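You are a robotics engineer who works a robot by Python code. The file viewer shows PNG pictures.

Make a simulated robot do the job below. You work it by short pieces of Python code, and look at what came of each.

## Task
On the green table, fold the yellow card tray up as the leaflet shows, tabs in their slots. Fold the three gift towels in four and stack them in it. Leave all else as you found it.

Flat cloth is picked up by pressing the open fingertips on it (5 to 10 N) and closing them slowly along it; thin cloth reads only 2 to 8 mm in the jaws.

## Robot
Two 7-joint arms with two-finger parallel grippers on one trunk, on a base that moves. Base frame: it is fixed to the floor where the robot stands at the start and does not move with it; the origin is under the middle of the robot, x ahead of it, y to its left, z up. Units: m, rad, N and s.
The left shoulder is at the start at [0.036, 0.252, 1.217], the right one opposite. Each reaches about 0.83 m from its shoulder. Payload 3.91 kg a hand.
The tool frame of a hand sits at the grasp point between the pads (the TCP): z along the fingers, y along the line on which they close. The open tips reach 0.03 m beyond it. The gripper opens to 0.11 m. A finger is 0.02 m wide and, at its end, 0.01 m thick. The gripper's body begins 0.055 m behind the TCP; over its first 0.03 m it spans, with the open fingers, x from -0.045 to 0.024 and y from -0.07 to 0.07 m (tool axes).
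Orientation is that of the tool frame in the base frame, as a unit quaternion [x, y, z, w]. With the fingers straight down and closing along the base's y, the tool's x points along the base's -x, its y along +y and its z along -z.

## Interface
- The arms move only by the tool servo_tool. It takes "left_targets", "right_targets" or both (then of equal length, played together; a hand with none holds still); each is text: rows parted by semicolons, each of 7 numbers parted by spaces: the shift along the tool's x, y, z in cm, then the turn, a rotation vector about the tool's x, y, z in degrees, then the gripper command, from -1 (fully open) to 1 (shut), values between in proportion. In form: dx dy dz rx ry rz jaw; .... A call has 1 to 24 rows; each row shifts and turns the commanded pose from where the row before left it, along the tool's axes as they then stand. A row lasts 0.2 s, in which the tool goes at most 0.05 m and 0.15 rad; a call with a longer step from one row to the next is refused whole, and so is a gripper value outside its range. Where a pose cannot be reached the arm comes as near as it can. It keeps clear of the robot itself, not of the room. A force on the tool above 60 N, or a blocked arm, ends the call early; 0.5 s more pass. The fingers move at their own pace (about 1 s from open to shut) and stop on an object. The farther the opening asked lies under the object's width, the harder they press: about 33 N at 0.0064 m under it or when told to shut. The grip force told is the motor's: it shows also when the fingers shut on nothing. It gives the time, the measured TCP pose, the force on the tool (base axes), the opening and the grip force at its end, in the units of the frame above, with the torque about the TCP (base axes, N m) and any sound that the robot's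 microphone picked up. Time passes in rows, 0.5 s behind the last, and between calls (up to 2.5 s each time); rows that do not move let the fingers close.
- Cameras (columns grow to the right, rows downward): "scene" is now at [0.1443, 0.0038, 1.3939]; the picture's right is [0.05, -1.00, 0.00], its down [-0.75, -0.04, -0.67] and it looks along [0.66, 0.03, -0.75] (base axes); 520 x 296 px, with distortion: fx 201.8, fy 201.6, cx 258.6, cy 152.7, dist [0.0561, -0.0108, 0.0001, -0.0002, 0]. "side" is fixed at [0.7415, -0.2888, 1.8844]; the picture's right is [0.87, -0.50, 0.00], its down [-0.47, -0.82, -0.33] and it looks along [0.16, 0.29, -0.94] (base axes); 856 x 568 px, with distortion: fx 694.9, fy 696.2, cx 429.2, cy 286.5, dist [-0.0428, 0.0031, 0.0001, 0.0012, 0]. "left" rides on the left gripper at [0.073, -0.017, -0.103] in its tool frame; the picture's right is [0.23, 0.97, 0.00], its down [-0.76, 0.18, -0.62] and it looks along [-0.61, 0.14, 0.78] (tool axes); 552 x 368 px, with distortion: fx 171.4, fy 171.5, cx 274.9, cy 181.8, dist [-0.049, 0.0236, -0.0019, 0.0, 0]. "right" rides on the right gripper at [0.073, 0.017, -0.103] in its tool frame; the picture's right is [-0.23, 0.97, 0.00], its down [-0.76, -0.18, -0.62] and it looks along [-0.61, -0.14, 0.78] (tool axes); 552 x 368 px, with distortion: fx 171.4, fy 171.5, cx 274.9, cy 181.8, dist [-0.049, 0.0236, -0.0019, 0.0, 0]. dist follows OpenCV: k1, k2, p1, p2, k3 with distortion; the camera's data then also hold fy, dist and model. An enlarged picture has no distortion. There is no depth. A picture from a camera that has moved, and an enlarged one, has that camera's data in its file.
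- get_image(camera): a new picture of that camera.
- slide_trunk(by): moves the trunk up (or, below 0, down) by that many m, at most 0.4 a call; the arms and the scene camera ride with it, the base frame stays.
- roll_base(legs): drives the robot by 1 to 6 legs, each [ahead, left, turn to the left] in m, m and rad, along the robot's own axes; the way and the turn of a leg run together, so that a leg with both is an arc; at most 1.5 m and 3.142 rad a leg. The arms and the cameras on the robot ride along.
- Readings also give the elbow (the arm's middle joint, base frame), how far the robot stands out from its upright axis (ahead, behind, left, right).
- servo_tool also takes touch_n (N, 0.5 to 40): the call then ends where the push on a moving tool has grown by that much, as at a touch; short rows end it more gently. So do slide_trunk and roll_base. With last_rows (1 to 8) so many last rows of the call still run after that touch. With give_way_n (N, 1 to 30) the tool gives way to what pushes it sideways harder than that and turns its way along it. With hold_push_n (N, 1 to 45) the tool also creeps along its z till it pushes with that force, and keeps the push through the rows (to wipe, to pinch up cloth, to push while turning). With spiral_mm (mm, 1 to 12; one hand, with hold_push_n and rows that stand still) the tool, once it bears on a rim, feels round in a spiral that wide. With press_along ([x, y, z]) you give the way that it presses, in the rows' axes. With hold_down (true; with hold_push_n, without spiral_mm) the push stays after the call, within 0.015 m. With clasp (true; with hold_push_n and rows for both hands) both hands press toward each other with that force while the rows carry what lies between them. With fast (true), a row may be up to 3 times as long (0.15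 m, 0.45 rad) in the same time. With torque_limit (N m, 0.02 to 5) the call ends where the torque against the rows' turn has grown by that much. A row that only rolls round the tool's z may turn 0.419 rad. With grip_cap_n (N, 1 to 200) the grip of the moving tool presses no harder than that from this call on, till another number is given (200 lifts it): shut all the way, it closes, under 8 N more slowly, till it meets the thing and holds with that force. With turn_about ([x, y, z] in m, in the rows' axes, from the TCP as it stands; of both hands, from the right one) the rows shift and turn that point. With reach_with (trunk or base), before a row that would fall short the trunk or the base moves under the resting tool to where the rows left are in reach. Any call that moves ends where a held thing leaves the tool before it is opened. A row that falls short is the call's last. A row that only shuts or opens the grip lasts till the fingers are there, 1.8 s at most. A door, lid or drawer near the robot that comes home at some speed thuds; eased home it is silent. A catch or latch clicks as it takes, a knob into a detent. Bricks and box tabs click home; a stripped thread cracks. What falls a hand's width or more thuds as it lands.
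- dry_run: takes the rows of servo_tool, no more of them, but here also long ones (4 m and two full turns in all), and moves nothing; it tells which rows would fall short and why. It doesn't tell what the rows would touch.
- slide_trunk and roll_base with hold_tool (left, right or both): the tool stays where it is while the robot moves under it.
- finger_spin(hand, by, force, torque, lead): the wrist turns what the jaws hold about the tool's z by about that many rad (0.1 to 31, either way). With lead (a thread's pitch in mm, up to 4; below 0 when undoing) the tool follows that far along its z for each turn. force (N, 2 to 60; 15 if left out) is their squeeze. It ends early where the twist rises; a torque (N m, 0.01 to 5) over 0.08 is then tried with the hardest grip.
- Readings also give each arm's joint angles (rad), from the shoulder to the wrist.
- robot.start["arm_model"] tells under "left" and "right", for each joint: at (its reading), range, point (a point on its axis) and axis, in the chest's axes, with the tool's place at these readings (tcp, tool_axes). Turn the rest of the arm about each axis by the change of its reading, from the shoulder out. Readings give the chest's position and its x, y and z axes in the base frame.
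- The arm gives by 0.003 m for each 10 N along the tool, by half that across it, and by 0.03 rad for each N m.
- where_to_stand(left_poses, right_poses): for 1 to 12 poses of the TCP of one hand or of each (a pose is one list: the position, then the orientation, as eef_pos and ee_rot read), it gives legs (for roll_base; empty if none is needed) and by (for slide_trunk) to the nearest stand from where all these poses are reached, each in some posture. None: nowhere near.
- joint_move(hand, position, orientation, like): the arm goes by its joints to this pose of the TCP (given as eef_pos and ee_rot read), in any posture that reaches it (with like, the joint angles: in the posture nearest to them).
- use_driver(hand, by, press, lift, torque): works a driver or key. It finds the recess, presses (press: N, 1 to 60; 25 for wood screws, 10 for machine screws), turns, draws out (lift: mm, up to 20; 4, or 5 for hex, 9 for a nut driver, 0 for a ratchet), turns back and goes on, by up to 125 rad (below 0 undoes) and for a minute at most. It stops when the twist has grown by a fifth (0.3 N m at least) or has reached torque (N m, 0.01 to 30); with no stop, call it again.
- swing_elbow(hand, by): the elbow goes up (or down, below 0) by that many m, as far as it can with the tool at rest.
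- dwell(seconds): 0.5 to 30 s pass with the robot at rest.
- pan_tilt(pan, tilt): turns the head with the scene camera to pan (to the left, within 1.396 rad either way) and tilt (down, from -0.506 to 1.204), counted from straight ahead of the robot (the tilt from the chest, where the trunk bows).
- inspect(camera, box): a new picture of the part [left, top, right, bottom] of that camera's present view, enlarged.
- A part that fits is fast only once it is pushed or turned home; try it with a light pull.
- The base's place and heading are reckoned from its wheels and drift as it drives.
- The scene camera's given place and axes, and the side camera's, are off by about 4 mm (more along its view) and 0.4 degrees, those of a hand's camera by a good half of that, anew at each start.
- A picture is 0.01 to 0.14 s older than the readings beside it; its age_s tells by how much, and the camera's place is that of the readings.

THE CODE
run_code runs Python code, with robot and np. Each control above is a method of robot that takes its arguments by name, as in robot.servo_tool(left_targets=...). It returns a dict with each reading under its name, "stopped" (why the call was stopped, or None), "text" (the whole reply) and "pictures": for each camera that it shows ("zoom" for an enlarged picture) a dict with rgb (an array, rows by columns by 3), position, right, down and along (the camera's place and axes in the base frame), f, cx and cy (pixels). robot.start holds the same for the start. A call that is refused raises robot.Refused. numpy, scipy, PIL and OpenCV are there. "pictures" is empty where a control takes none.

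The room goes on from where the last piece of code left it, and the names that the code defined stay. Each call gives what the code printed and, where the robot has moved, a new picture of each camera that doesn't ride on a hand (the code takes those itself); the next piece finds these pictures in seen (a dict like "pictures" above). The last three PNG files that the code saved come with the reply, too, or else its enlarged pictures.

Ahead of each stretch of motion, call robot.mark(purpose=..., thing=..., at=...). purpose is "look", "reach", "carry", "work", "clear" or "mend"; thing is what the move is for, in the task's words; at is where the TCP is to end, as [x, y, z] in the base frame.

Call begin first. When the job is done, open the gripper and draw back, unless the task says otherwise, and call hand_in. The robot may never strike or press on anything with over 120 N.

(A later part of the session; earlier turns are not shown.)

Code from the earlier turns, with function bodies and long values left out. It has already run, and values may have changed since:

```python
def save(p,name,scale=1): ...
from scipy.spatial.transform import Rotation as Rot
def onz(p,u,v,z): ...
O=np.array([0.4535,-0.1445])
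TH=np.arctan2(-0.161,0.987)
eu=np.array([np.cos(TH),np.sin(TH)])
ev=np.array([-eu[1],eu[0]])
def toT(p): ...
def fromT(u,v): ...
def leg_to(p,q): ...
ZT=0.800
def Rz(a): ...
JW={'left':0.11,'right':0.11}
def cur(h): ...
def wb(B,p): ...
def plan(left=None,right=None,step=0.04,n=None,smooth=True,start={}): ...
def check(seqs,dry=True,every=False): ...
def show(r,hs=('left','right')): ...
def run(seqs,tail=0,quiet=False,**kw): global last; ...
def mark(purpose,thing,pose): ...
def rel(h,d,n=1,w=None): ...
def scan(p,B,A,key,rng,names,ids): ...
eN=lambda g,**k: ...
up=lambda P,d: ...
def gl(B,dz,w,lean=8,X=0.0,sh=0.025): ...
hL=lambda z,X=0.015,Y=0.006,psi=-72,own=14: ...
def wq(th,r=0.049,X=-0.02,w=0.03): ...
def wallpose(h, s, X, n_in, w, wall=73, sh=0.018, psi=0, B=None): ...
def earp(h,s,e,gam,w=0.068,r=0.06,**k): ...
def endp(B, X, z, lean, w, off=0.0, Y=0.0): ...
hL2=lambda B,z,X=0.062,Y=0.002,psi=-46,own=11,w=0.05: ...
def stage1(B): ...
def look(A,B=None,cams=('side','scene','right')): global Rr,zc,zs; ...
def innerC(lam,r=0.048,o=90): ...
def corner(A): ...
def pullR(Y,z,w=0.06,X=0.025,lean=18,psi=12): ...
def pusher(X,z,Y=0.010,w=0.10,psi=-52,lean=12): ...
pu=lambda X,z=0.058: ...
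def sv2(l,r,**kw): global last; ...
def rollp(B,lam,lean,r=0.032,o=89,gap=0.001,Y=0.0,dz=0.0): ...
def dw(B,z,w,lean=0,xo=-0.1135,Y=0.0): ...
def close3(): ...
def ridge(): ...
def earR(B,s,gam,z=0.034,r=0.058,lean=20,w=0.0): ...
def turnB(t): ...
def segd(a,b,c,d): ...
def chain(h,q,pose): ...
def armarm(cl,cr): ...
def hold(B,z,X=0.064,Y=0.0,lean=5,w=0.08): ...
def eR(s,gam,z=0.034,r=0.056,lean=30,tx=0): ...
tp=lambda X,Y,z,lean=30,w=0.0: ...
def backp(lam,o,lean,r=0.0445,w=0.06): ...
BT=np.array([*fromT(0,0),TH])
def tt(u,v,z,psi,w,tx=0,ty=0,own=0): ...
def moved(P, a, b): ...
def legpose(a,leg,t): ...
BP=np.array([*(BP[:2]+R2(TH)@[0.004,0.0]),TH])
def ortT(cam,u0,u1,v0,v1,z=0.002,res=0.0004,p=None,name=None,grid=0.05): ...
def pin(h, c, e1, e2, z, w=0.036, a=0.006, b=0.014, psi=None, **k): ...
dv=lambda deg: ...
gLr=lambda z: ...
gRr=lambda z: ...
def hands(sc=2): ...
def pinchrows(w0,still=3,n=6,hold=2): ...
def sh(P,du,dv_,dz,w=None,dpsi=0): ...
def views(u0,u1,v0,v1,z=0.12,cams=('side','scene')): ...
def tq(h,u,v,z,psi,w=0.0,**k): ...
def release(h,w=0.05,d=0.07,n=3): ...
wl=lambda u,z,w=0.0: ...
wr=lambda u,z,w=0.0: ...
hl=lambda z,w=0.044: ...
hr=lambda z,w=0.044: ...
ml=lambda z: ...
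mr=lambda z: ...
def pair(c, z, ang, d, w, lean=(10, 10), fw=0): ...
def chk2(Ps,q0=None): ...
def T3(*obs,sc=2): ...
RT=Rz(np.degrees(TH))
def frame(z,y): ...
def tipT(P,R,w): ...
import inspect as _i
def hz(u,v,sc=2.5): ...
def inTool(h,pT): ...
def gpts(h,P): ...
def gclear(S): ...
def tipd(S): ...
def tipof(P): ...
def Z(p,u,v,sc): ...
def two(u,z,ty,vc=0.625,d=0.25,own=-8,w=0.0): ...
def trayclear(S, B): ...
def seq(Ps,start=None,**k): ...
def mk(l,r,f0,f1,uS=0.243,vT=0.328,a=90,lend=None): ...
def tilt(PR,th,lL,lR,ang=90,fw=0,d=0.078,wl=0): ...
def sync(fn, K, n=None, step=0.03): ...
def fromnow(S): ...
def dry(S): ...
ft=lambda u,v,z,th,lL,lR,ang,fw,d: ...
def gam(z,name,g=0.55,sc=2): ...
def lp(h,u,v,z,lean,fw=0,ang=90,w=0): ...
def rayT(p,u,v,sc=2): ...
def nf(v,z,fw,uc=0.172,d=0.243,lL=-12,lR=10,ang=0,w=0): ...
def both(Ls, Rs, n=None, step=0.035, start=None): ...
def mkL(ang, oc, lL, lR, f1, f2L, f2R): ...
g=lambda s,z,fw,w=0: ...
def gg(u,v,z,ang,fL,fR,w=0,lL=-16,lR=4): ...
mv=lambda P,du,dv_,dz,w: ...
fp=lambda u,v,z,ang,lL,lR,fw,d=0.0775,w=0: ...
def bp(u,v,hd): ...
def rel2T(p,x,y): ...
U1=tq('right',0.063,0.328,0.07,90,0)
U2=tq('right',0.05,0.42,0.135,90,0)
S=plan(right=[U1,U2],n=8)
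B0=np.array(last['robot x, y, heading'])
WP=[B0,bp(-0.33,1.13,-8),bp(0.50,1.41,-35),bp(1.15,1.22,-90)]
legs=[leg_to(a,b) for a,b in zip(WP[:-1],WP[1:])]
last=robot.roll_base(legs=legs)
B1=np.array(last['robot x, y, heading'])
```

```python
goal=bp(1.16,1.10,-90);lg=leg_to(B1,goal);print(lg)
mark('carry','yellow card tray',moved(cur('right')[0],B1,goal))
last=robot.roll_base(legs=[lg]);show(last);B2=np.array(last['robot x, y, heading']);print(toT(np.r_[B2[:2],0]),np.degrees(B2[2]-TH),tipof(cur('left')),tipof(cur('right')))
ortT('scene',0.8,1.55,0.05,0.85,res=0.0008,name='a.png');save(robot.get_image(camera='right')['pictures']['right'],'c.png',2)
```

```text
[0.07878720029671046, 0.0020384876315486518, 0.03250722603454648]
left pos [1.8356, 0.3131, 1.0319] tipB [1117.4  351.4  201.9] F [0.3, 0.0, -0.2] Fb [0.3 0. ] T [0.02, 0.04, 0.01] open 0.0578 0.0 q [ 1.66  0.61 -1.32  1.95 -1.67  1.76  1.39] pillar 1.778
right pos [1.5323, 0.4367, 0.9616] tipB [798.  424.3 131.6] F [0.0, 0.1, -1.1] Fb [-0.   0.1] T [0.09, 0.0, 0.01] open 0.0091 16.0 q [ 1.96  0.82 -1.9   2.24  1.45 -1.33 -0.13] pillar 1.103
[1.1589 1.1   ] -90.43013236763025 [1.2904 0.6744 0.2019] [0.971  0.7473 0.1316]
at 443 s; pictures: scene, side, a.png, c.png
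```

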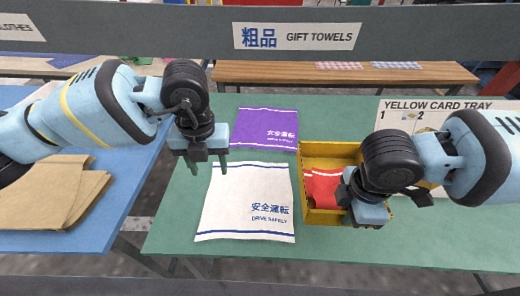

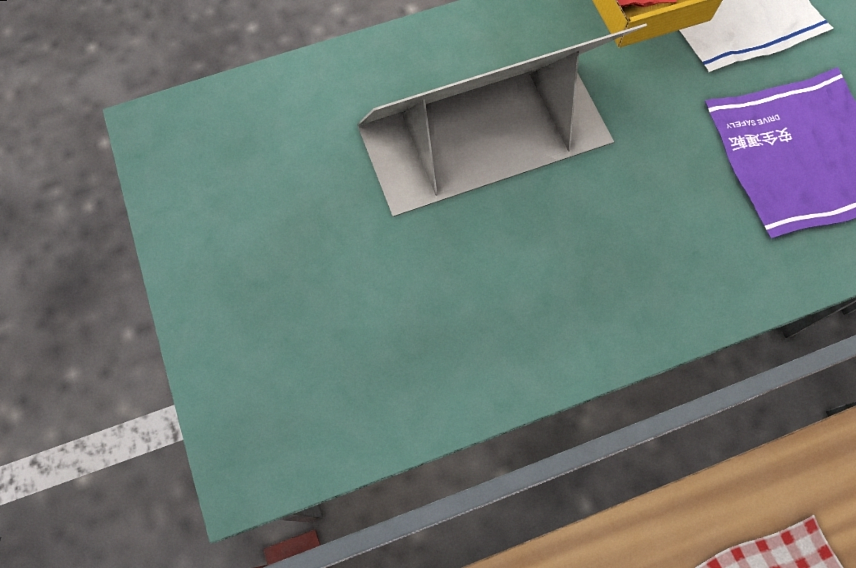

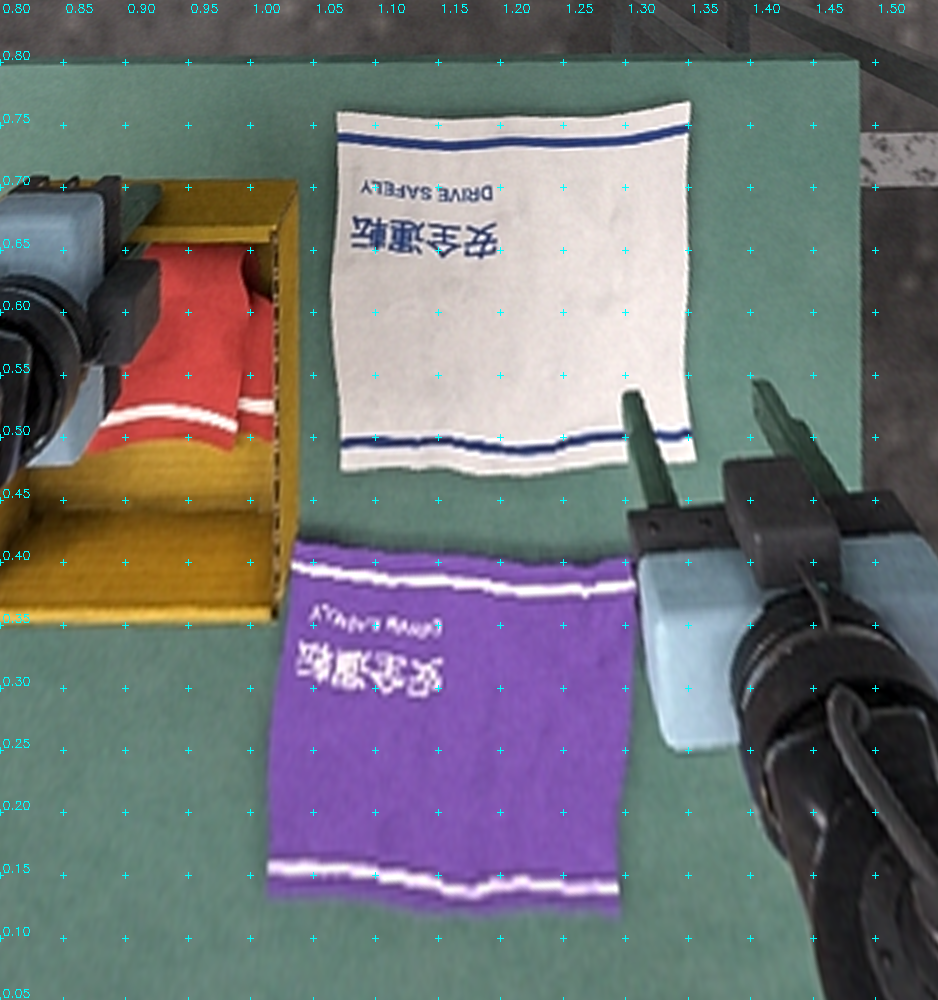

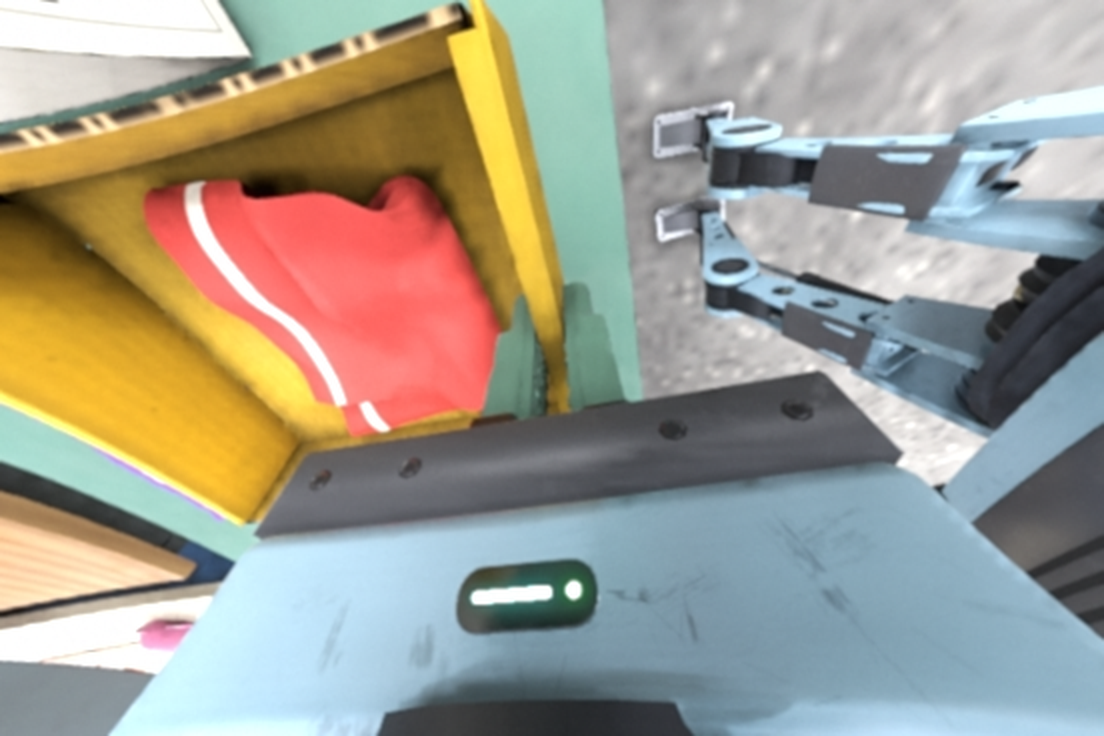

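```python
O0,eu0,ev0,BT0,TH0,RT0,BP0=O.copy(),eu.copy(),ev.copy(),BT.copy(),TH,RT.copy(),BP.copy()
O=O0+0.555*eu0+0.797*ev0;TH=TH0-np.pi/2;eu=np.array([np.cos(TH),np.sin(TH)]);ev=np.array([-eu[1],eu[0]]);BT=np.array([*O,TH]);RT=Rz(np.degrees(TH))
def pillar_d(P):  # here: distance to the leaflet stand
    u,v=toT(P);return float(np.linalg.norm([max(0.207-u,0,u-0.397),max(-0.135-v,0,v-0.29),max(P[2]-ZT-0.262,0)]))
def leafclear(S):
    # the sheet leans back from u=0.207 at the table to 0.34 at its top
    def d(X):
        u,v,z=wb(BT,X);return np.linalg.norm([max(0.207+0.133*min(z,0.26)/0.26-u,0,u-0.397)*0.89,max(v-0.29,0),max(z-0.262,0)])
    print('leaflet clearance %.3f'%min(d(X) for h in S for P in S[h] for X in gpts(h,P)))
BP=np.array([*fromT(0.142,0.398),TH])
print(toT(np.r_[B2[:2],0]),tipof(cur('left')),tipof(cur('right')),Rot.from_matrix(cur('right')[1]@tq('right',0,0,0,90)[1].T).as_rotvec(degrees=True))
ortT('scene',0.0,0.36,0.47,0.85,name='a.png');ortT('left',0.0,0.36,0.47,0.85,name='b.png')
```

```text
[-0.303   0.6039] [0.1226 0.7354 0.2019] [0.0497 0.416  0.1316] [ 0.1328  0.2192 -0.6054]
at 443 s; pictures: a.png, b.png
```

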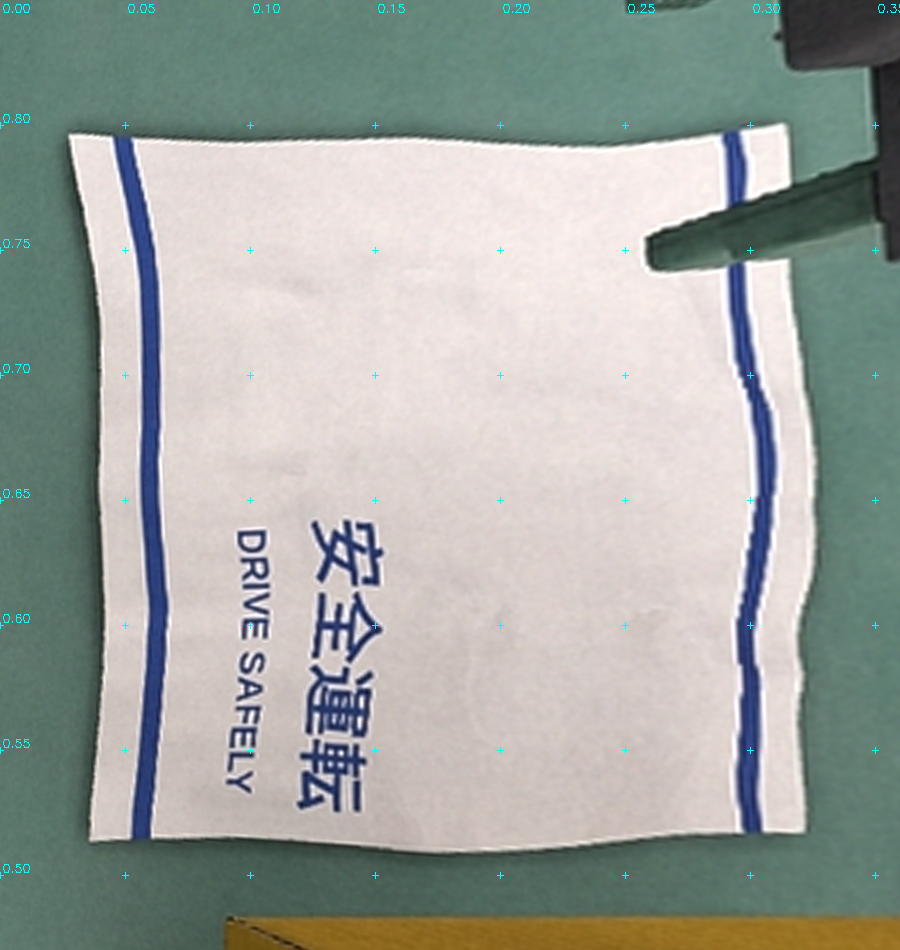

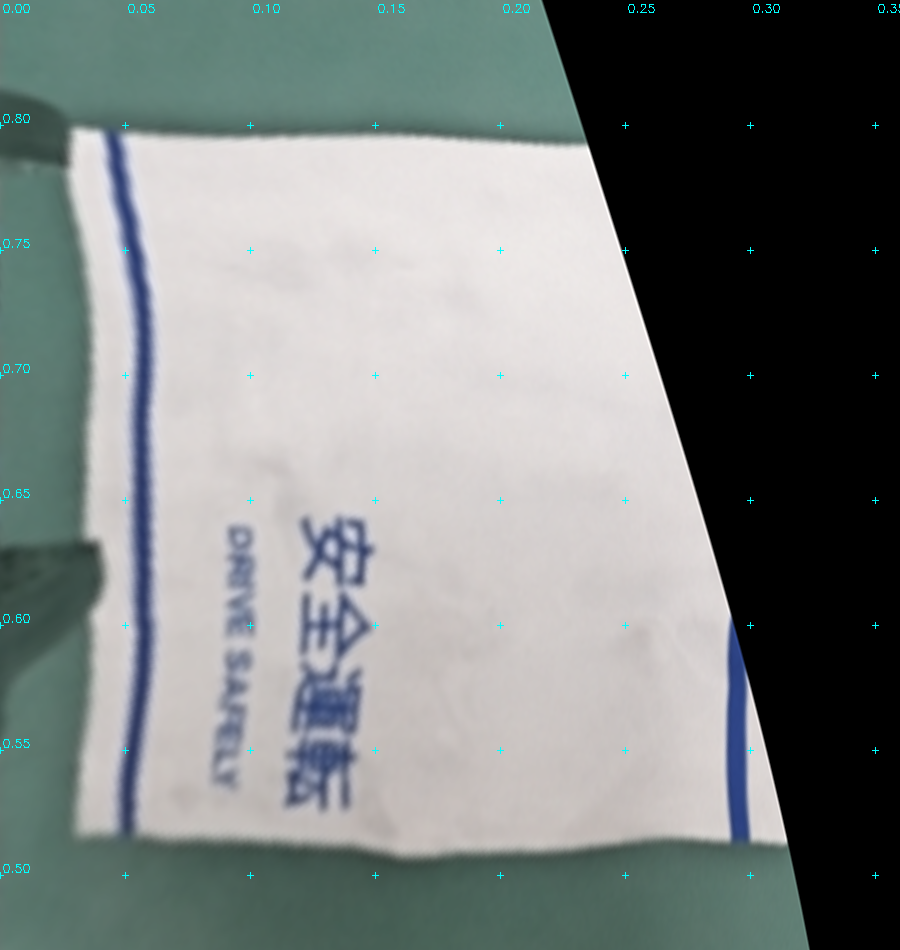

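```python
P1=tq('right',0.034,0.400,0.08,90,0);P2=tq('right',0.032,0.398,0.039,90,0)
S=plan(right=[P1,P2],n=5);leafclear(S);check(S)
mark('carry','yellow card tray',tq('right',0.032,0.398,0.031,90,0));run(S)
last=robot.servo_tool(right_targets=';'.join(rel('right',[0,0,-0.014],4)),touch_n=2.5);show(last);print(tipof(cur('right')))
```

```text
leaflet clearance 0.171
right rows 5 ikerr 0.0000 pillar 0.196 q [ 1.77  0.83 -2.03  2.2   1.19 -1.19 -0.12] elbow [-0.03  0.12] 1.18 ext 0.345
every row is in reach
right pos [1.5172, 0.4567, 0.8655] tipB [-109.6    0.2   35.5] F [0.3, 0.1, -0.8] Fb [-0.1  0.3] T [0.07, 0.02, 0.01] open 0.0091 15.3 q [ 1.76  0.83 -2.03  2.2   1.18 -1.19 -0.12] pillar 0.264
  >> right joints allow a turn about the tool's z of: [3.316, -2.967]
left pos [1.8358, 0.3124, 1.0316] tipB [-18.7 337.7 201.6] F [0.3, 0.0, -0.2] Fb [-0.   0.3] T [0.0, 0.03, 0.01] open 0.0578 0.0 q [ 1.66  0.61 -1.32  1.95 -1.67  1.76  1.39] pillar 0.761
right pos [1.5176, 0.4567, 0.858] tipB [-109.6    0.6   28. ] F [0.1, 0.4, 0.4] Fb [-0.4  0. ] T [0.07, 0.0, 0.01] open 0.0091 15.0 q [ 1.74  0.83 -2.03  2.18  1.16 -1.18 -0.12] pillar 0.261
  >> right joints allow a turn about the tool's z of: [3.316, -2.967]
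  >> stopped in row 4 (right hand): the force on the tool changed by as much as was asked; the commanded pose now lies on the row's line, as far along as the tool got
[0.0324 0.3986 0.028 ]
at 445 s; pictures: scene, side
```

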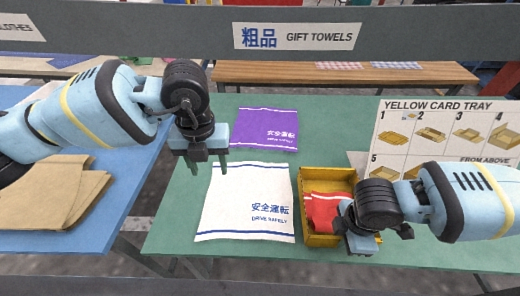

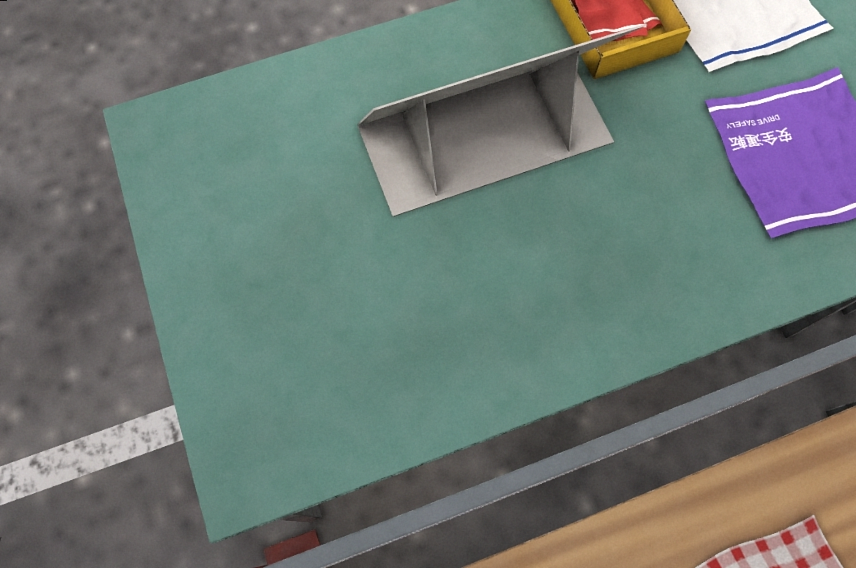

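```python
P=cur('right');o=(P[0],P[1],0.03)
cW=(0.178,0.6625);AW=0.7;dW=0.246;LW=(-13,6)
G=pair(cW,0.009,AW,dW,0.058,LW);G1=pair(cW,0.045,AW,dW,0.058,LW)
Rw=[tq('right',0.032,0.399,0.085,90,0.032),tq('right',0.045,0.52,0.125,48,0.05),tq('right',0.055,0.645,0.07,6,0.058,own=6),G['right']]
Lw=[tq('left',0.14,0.73,0.195,185,0.058),tq('left',0.22,0.70,0.14,183,0.058,own=-6),tq('left',0.292,0.667,0.06,181,0.058,own=-12),G['left']]
S=both(Lw,Rw,start={'left':cur('left'),'right':o},n=17);S={h:[cur(h)]+S[h] for h in S};gclear(S);trayclear({'right':S['right'][6:]},BP)
q=chk2([{h:S[h][i] for h in S} for i in(4,8,12,18)])
f1=lambda u,v,z,lL,fw,d=0.2445,w=0: pair((u,v),z,AW,d,w,(lL,6),fw)
F=[(0.178,0.6625,0.002,-13,0),(0.176,0.672,0.075,-14,0),(0.17,0.705,0.137,-15,0),(0.166,0.72,0.137,-16,0),(0.164,0.695,0.122,-17,1),(0.163,0.663,0.102,-18,4),(0.162,0.625,0.067,-19,8),(0.162,0.593,0.036,-20,12),(0.162,0.575,0.018,-20,15)]
S2=sync(f1,F,n=20);gclear(S2);trayclear(S2,BP);leafclear(S2);_=chk2([{h:S2[h][i] for h in S} for i in(5,9,14,20)],q)
dry({h:S[h][::2]+S2[h][::2] for h in S})
```

```text
hand-hand min 0.101 at 12; lowest body 0.085
tray clearance 0.047 ('right', 0, array([-0.132,  0.069,  0.113]))
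err 0.0000 0.0002 ext 0.439 0.323 armarm 0.337 pillar 0.209 [ 1.66  0.55 -1.34  1.83 -1.73  1.73  1.33] [ 1.86  0.84 -1.93  2.28  1.33 -1.3   0.05]
err 0.0000 0.0000 ext 0.479 0.350 armarm 0.259 pillar 0.213 [ 1.63  0.46 -1.39  1.65 -1.85  1.64  1.22] [ 1.85  0.58 -1.82  2.18  1.41 -1.37  0.63]
err 0.0000 0.0000 ext 0.521 0.388 armarm 0.212 pillar 0.199 [ 1.6   0.35 -1.43  1.44 -1.95  1.52  1.11] [ 1.8   0.34 -1.78  2.03  1.37 -1.39  1.16]
err 0.0000 0.0000 ext 0.584 0.472 armarm 0.164 pillar 0.184 [ 1.47  0.17 -1.5   1.05 -2.1   1.25  0.96] [ 1.58  0.04 -1.88  1.68  1.14 -1.32  1.74]
hand-hand min 0.076 at 19; lowest body 0.067
tray clearance 0.002 ('left', 20, array([0.072, 0.093, 0.067]))
leaflet clearance 0.182
err 0.0000 0.0001 ext 0.552 0.454 armarm 0.168 pillar 0.195 [ 1.58  0.28 -1.45  1.27 -2.05  1.39  1.02] [ 1.71  0.02 -1.76  1.76  1.27 -1.44  1.77]
err 0.0001 0.0001 ext 0.518 0.471 armarm 0.166 pillar 0.227 [ 1.63  0.43 -1.42  1.46 -2.02  1.46  1.04] [ 1.77 -0.1  -1.67  1.68  1.36 -1.51  1.78]
err 0.0000 0.0000 ext 0.545 0.413 armarm 0.170 pillar 0.179 [ 1.6   0.2  -1.52  1.31 -2.15  1.45  1.14] [ 1.69  0.16 -1.76  1.94  1.21 -1.37  1.81]
err 0.0001 0.0000 ext 0.613 0.381 armarm 0.159 pillar 0.190 [ 1.51 -0.19 -1.64  0.8  -2.26  1.39  1.1 ] [ 1.56  0.48 -1.88  2.06  0.96 -1.08  1.73]
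every row is in reach
at 445 s; pictures: scene, side
```

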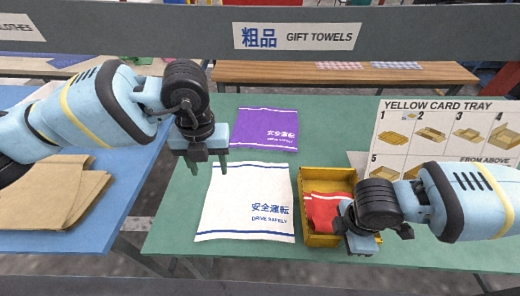

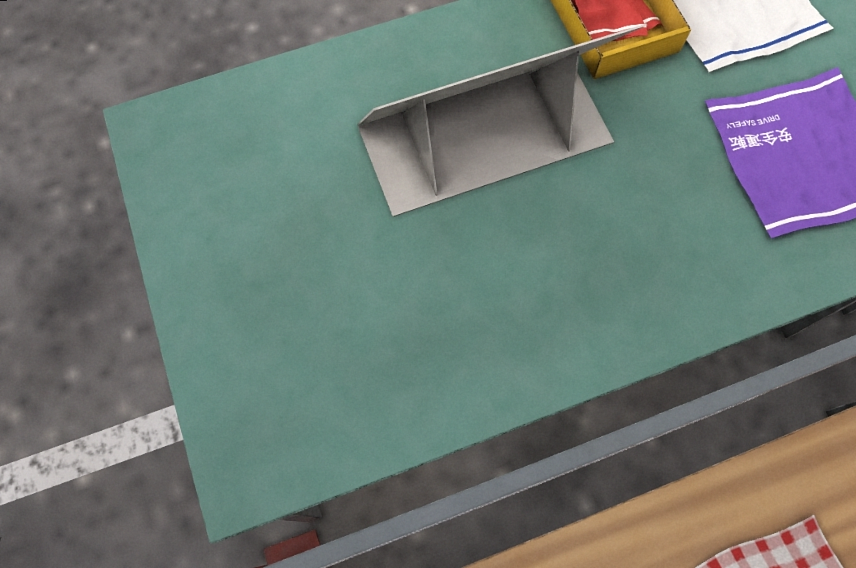

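```python
if dry(S):
    mark('reach','white gift towel',G['right']);run(S,grip_cap_n=200);hands()
    ortT('scene',0.0,0.36,0.28,0.85,res=0.0006,name='a.png')
```

```text
every row is in reach
left pos [1.7374, 0.155, 0.8418] tipB [159.5 266.1  12.6] F [0.4, 0.0, 0.1] Fb [-0.1  0.4] T [0.01, 0.05, -0.01] open 0.0578 0.0 q [ 1.48  0.17 -1.5   1.05 -2.09  1.25  0.96] pillar 0.614
right pos [1.7736, 0.3946, 0.8361] tipB [-86.5 262.9   6.3] F [-0.2, 0.0, 0.0] Fb [ 0.  -0.2] T [-0.01, -0.01, 0.02] open 0.056 0.1 q [ 1.58  0.03 -1.87  1.67  1.14 -1.33  1.74] pillar 0.183
  >> left joints allow a turn about the tool's z of: [4.014, -2.443]
  >> right joints allow a turn about the tool's z of: [2.094, -4.887]
at 450 s; pictures: scene, side, l.png, r.png, a.png
```

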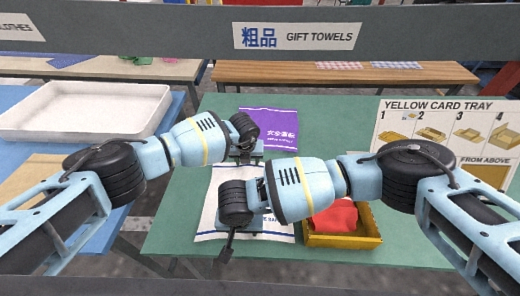

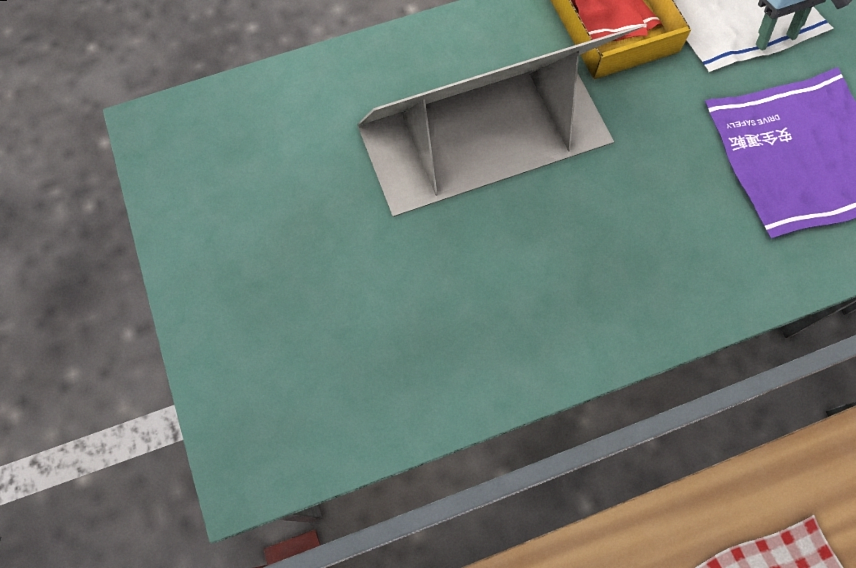

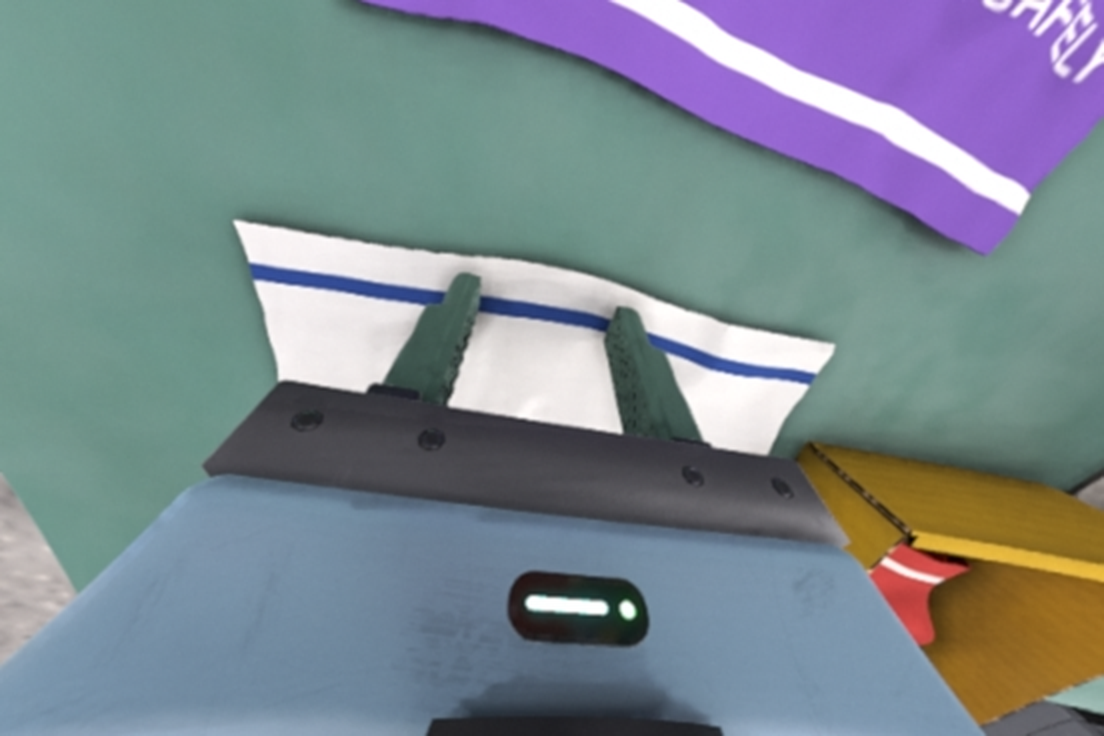

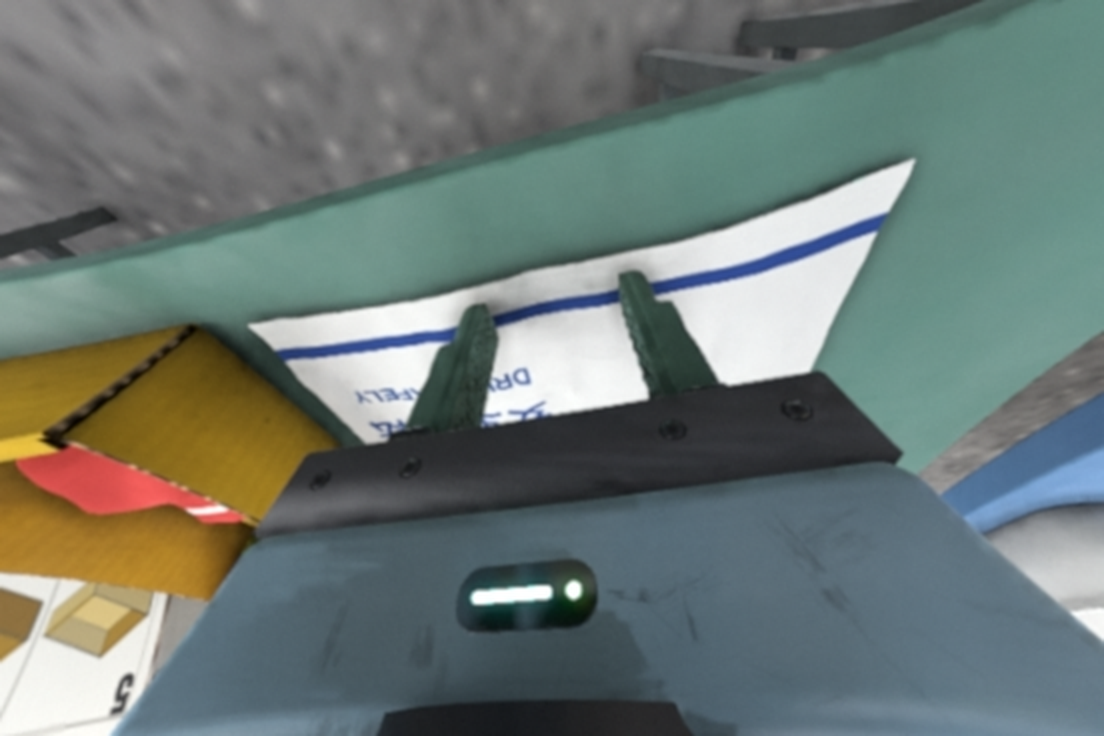

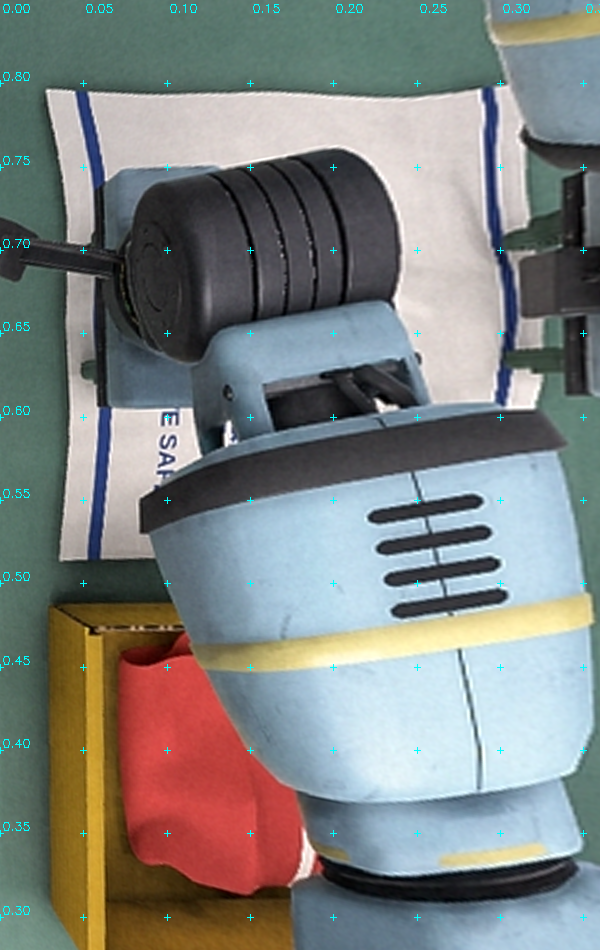

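```python
def onT(p,u,v,z=0.002,sc=2): return wb(BT,onz(p,((u+.5)/sc-.5,(v+.5)/sc-.5),ZT+z)).round(4)
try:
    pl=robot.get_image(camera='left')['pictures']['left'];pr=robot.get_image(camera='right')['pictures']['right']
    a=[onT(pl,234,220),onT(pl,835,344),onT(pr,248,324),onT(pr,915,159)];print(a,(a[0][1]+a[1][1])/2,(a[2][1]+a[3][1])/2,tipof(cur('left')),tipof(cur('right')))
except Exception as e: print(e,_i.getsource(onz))
```

```text
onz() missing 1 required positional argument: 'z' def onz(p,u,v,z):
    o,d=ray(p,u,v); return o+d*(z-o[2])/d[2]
at 450 s; pictures: none, as the robot has not moved
```

```python
def onT(p,u,v,z=0.002,sc=2): return wb(BT,onz(p,(u+.5)/sc-.5,(v+.5)/sc-.5,ZT+z)).round(4)
a=[onT(pl,234,220),onT(pl,835,344),onT(pr,248,324),onT(pr,915,159)];mL=(a[0][1]+a[1][1])/2;mR=(a[2][1]+a[3][1])/2
oL=tipof(cur('left'))[1]-mL;oR=tipof(cur('right'))[1]-mR;print(a,oL,oR)
if abs(oL-0.006)<0.0045 and abs(oR-0.006)<0.0045:
    mark('work','white gift towel',G['right'])
    rows=pinchrows(0.058,5,8,3);sv2(rows,rows,hold_push_n=7);JW['left']=JW['right']=0;hands()
```

```text
[array([0.3061, 0.7994, 0.002 ]), array([0.3131, 0.5122, 0.002 ]), array([0.0343, 0.5192, 0.002 ]), array([0.0273, 0.7946, 0.002 ])] 0.008300000000000085 0.0040000000000000036
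left pos [1.737, 0.1526, 0.8329] tipB [161.9 265.9   3.7] F [0.4, 2.4, 7.1] Fb [-2.4  0. ] T [0.04, 0.01, 0.0] open 0.0128 31.2 q [ 1.47  0.16 -1.5   1.   -2.09  1.22  0.93] pillar 0.609
right pos [1.7726, 0.3937, 0.8289] tipB [-85.5 262.3  -0.9] F [-2.0, -0.7, 6.8] Fb [ 1.  -1.9] T [0.05, -0.02, 0.03] open 0.0029 5.8 q [ 1.56  0.04 -1.87  1.66  1.12 -1.32  1.72] pillar 0.183
  >> left_mean force: [0.3, 1.39, 6.23]
  >> right_mean force: [-1.4, -0.66, 6.54]
  >> left joints allow a turn about the tool's z of: [4.014, -2.443]
  >> right joints allow a turn about the tool's z of: [2.094, -4.887]
at 458 s; pictures: scene, side, l.png, r.png
```

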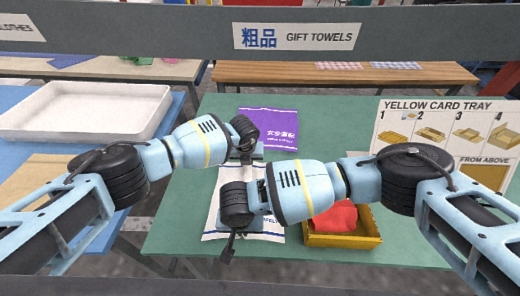

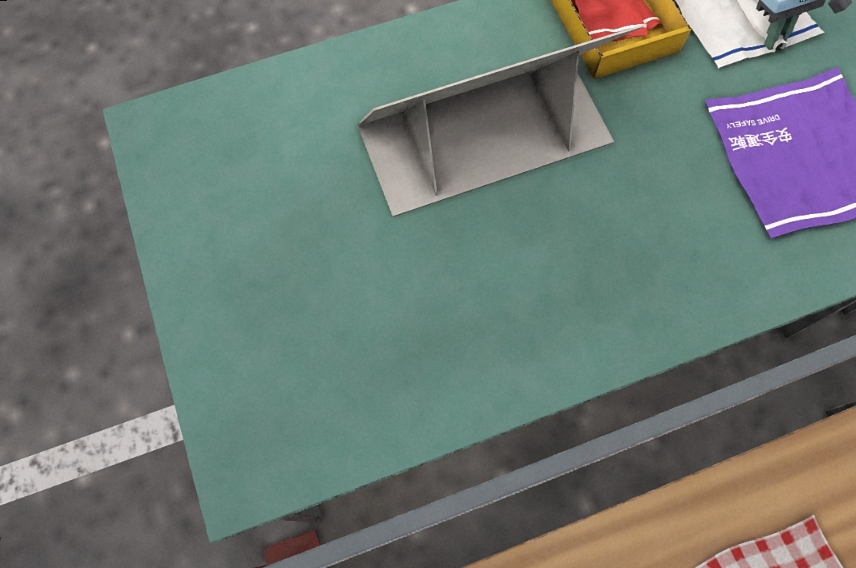

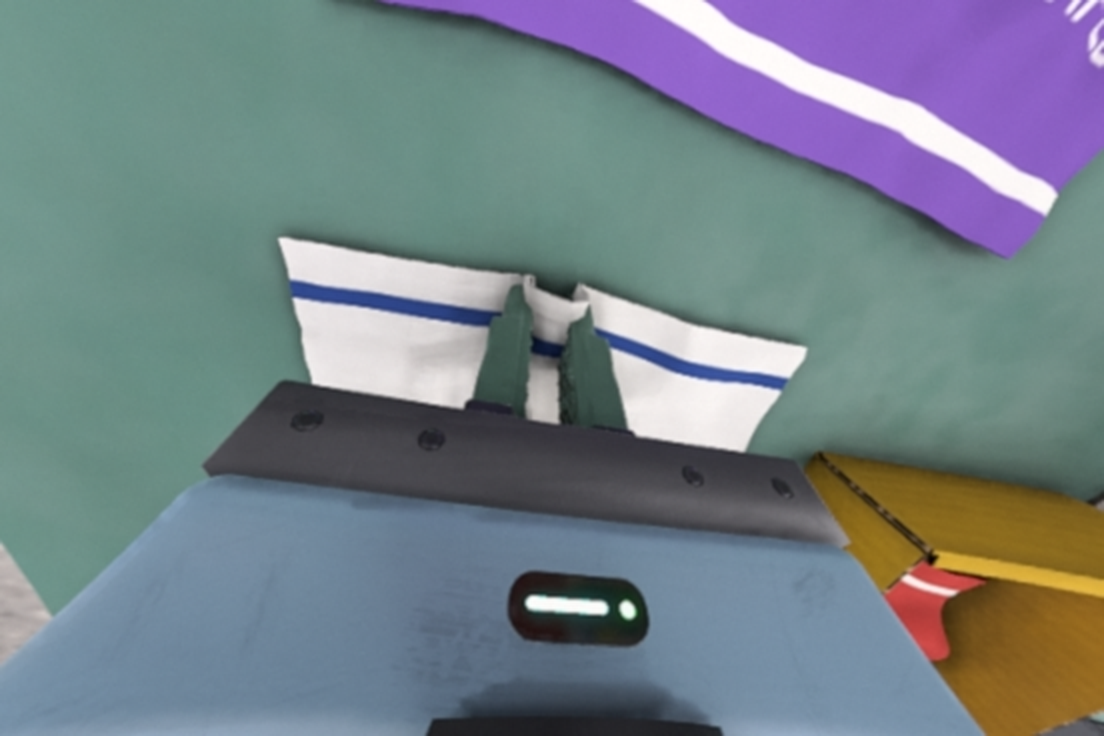

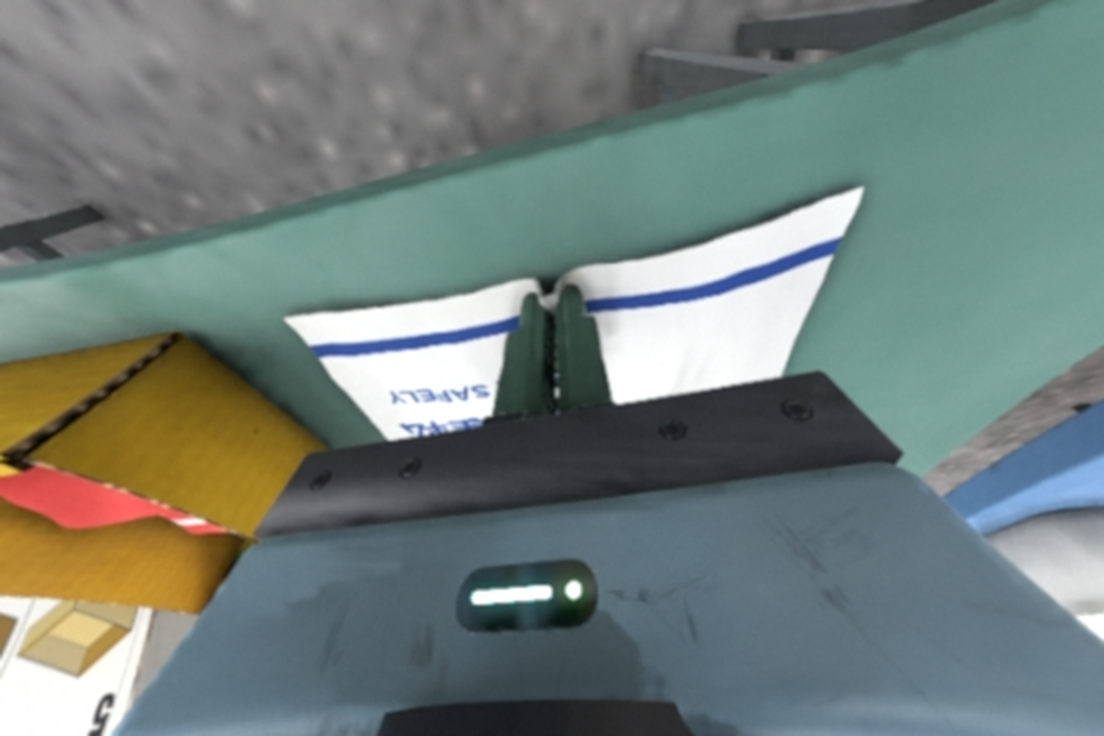

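```python
tl,tr=tipof(cur('left')),tipof(cur('right'));c=(tl[:2]+tr[:2])/2;print(tl,tr)
f1=lambda u,v,z,lL,fw,d=0.2455,w=0: pair((u,v),z,AW,d,w,(lL,6),fw)
F=[(*c,0.002,-13,0),(0.178,0.672,0.07,-14,0),(0.172,0.705,0.13,-15,0),(0.168,0.74,0.14,-16,0)]
S=fromnow(sync(f1,F,n=10))
F2=[F[-1],(0.167,0.718,0.123,-16,1),(0.166,0.686,0.103,-17,4),(0.165,0.648,0.068,-17,8),(0.165,0.616,0.036,-17,11),(0.165,0.598,0.018,-17,14)]
S2=sync(f1,F2,n=12);trayclear(S2,BP)
if dry({h:S[h]+S2[h][1:] for h in S}):
    mark('work','white gift towel',S['right'][-1]);run(S);hands()
```

```text
[0.3039 0.6639 0.0037] [ 0.0565  0.6603 -0.0009]
tray clearance 0.024 ('right', 12, array([-0.098,  0.11 ,  0.082]))
every row is in reach
left pos [1.815, 0.155, 0.9696] tipB [148.3 342.8 140.7] F [0.1, -0.1, -0.5] Fb [0.1 0.1] T [0.03, 0.03, 0.0] open 0.0127 30.7 q [ 1.63  0.47 -1.42  1.47 -2.02  1.45  1.01] pillar 0.714
right pos [1.8514, 0.3919, 0.9641] tipB [-96.4 340.3 134.3] F [-0.4, -0.3, -0.2] Fb [ 0.4 -0.3] T [0.01, -0.04, 0.02] open 0.0029 5.9 q [ 1.74 -0.16 -1.66  1.6   1.35 -1.52  1.76] pillar 0.240
  >> left joints allow a turn about the tool's z of: [4.014, -2.443]
  >> right joints allow a turn about the tool's z of: [1.396, -4.712]
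at 462 s; pictures: scene, side, l.png, r.png
```

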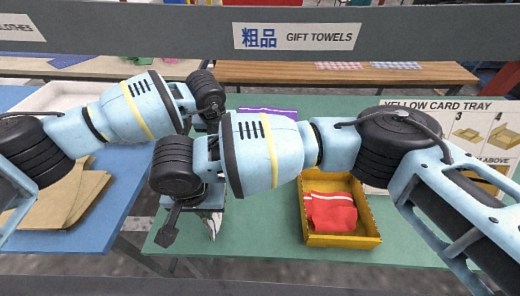

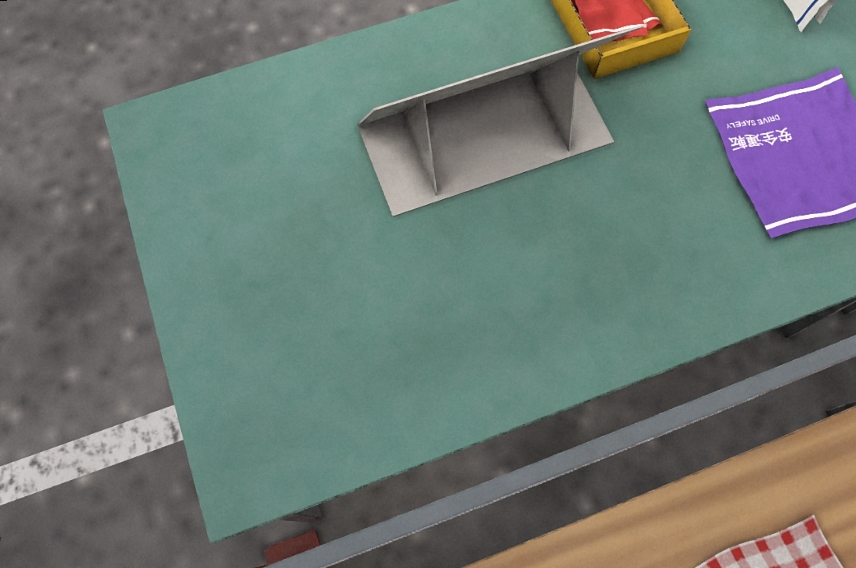

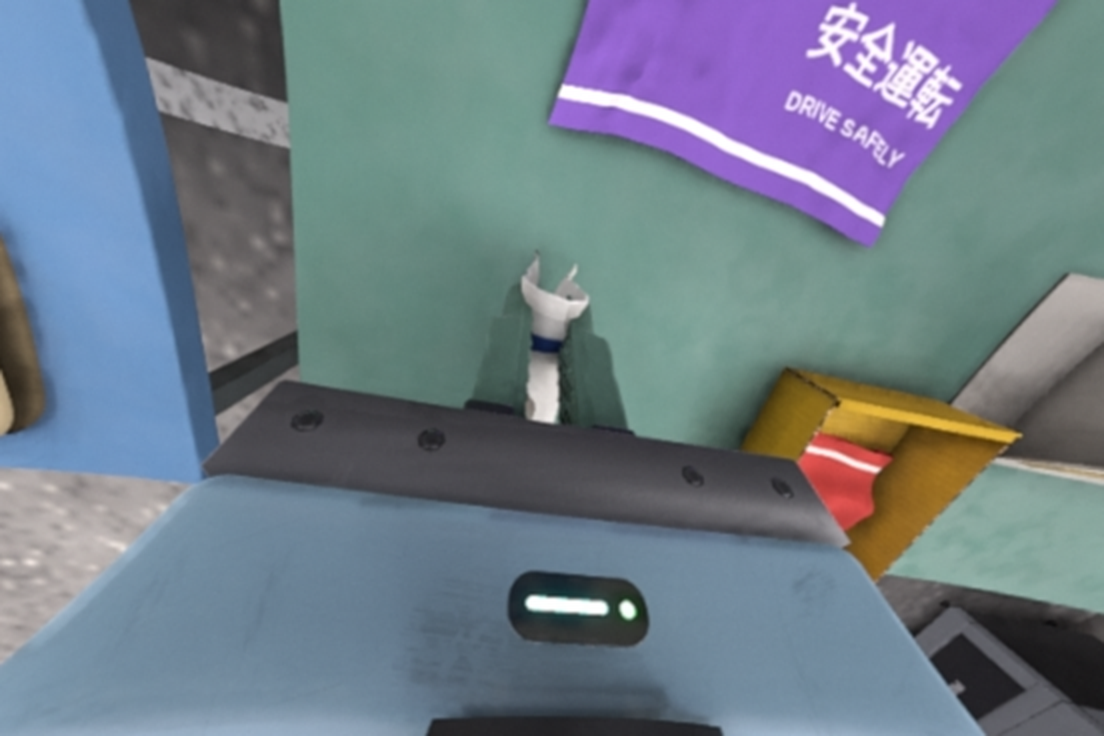

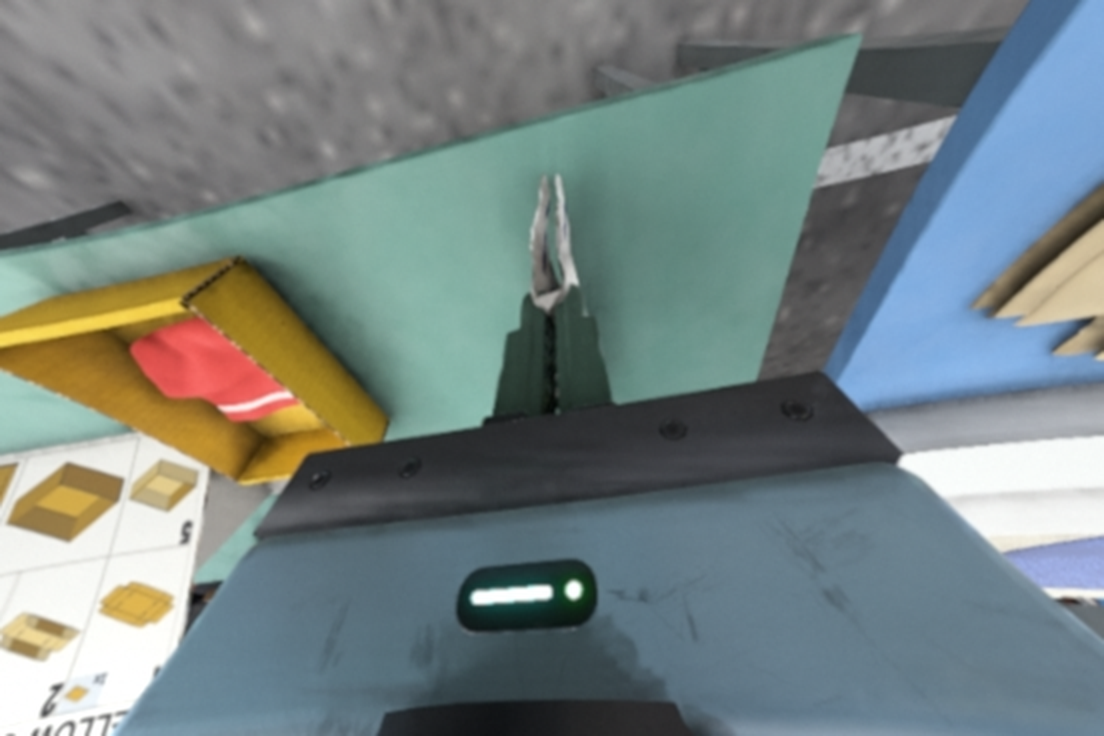

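```python
S2=fromnow(S2);mark('work','white gift towel',S2['right'][-1]);run(S2)
E=f1(*F2[-1]);a={h:(E[h][0],E[h][1],0.04) for h in E}
up1={h:(a[h][0]-a[h][1][:,2]*0.045,a[h][1],0.04) for h in a}
eL_=tq('left',0.225,0.765,0.105,228,0.065,tx=-8);eR_=tq('right',0.075,0.575,0.125,42,0.065,tx=3,own=4)
S=both([up1['left'],eL_],[up1['right'],eR_],start=a,n=10);S={h:[cur(h)]+S[h] for h in S};gclear(S);trayclear(S,BP)
if not last['stopped'] and dry(S):
    mark('clear','white gift towel',S['right'][-1]);run(S)
    ortT('scene',0.0,0.36,0.47,0.85,z=0.008,name='a.png');ortT('left',0.0,0.36,0.47,0.85,z=0.008,name='b.png');ortT('right',0.0,0.36,0.47,0.85,z=0.008,name='c.png')
```

```text
left pos [1.6688, 0.1807, 0.8524] tipB [147.3 201.2  24.6] F [0.1, 0.5, -0.5] Fb [-0.5  0. ] T [-0.04, -0.01, -0.01] open 0.0128 31.2 q [ 1.52 -0.12 -1.61  0.84 -2.23  1.4   1.06] pillar 0.523
right pos [1.7054, 0.4194, 0.8455] tipB [-100.   199.    16.5] F [-0.1, 0.0, -0.1] Fb [ 0.  -0.1] T [-0.03, 0.0, 0.02] open 0.0029 5.8 q [ 1.54  0.4  -1.85  2.01  0.97 -1.13  1.74] pillar 0.184
  >> left joints allow a turn about the tool's z of: [4.014, -2.094]
  >> right joints allow a turn about the tool's z of: [2.269, -5.411]
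hand-hand min 0.083 at 2; lowest body 0.072
tray clearance 0.024 ('right', 1, array([-0.098,  0.11 ,  0.082]))
every row is in reach
left pos [1.854, 0.2066, 0.9348] tipB [ 82.9 368.6 105.1] F [0.1, 0.1, 0.1] Fb [-0.1  0.1] T [0.0, 0.01, 0.01] open 0.0647 0.0 q [ 1.41  0.57 -1.17  1.53 -1.87  1.58  1.7 ] pillar 0.749
right pos [1.6826, 0.3887, 0.952] tipB [-67.5 177.1 122.2] F [-0.1, -0.1, -0.1] Fb [ 0.1 -0.1] T [0.01, -0.01, 0.01] open 0.0653 0.1 q [ 1.85  0.38 -1.8   2.    1.4  -1.28  0.92] pillar 0.213
  >> left joints allow a turn about the tool's z of: [4.712, -1.571]
  >> right joints allow a turn about the tool's z of: [2.094, -3.84]
at 468 s; pictures: scene, side, a.png, b.png, c.png
```

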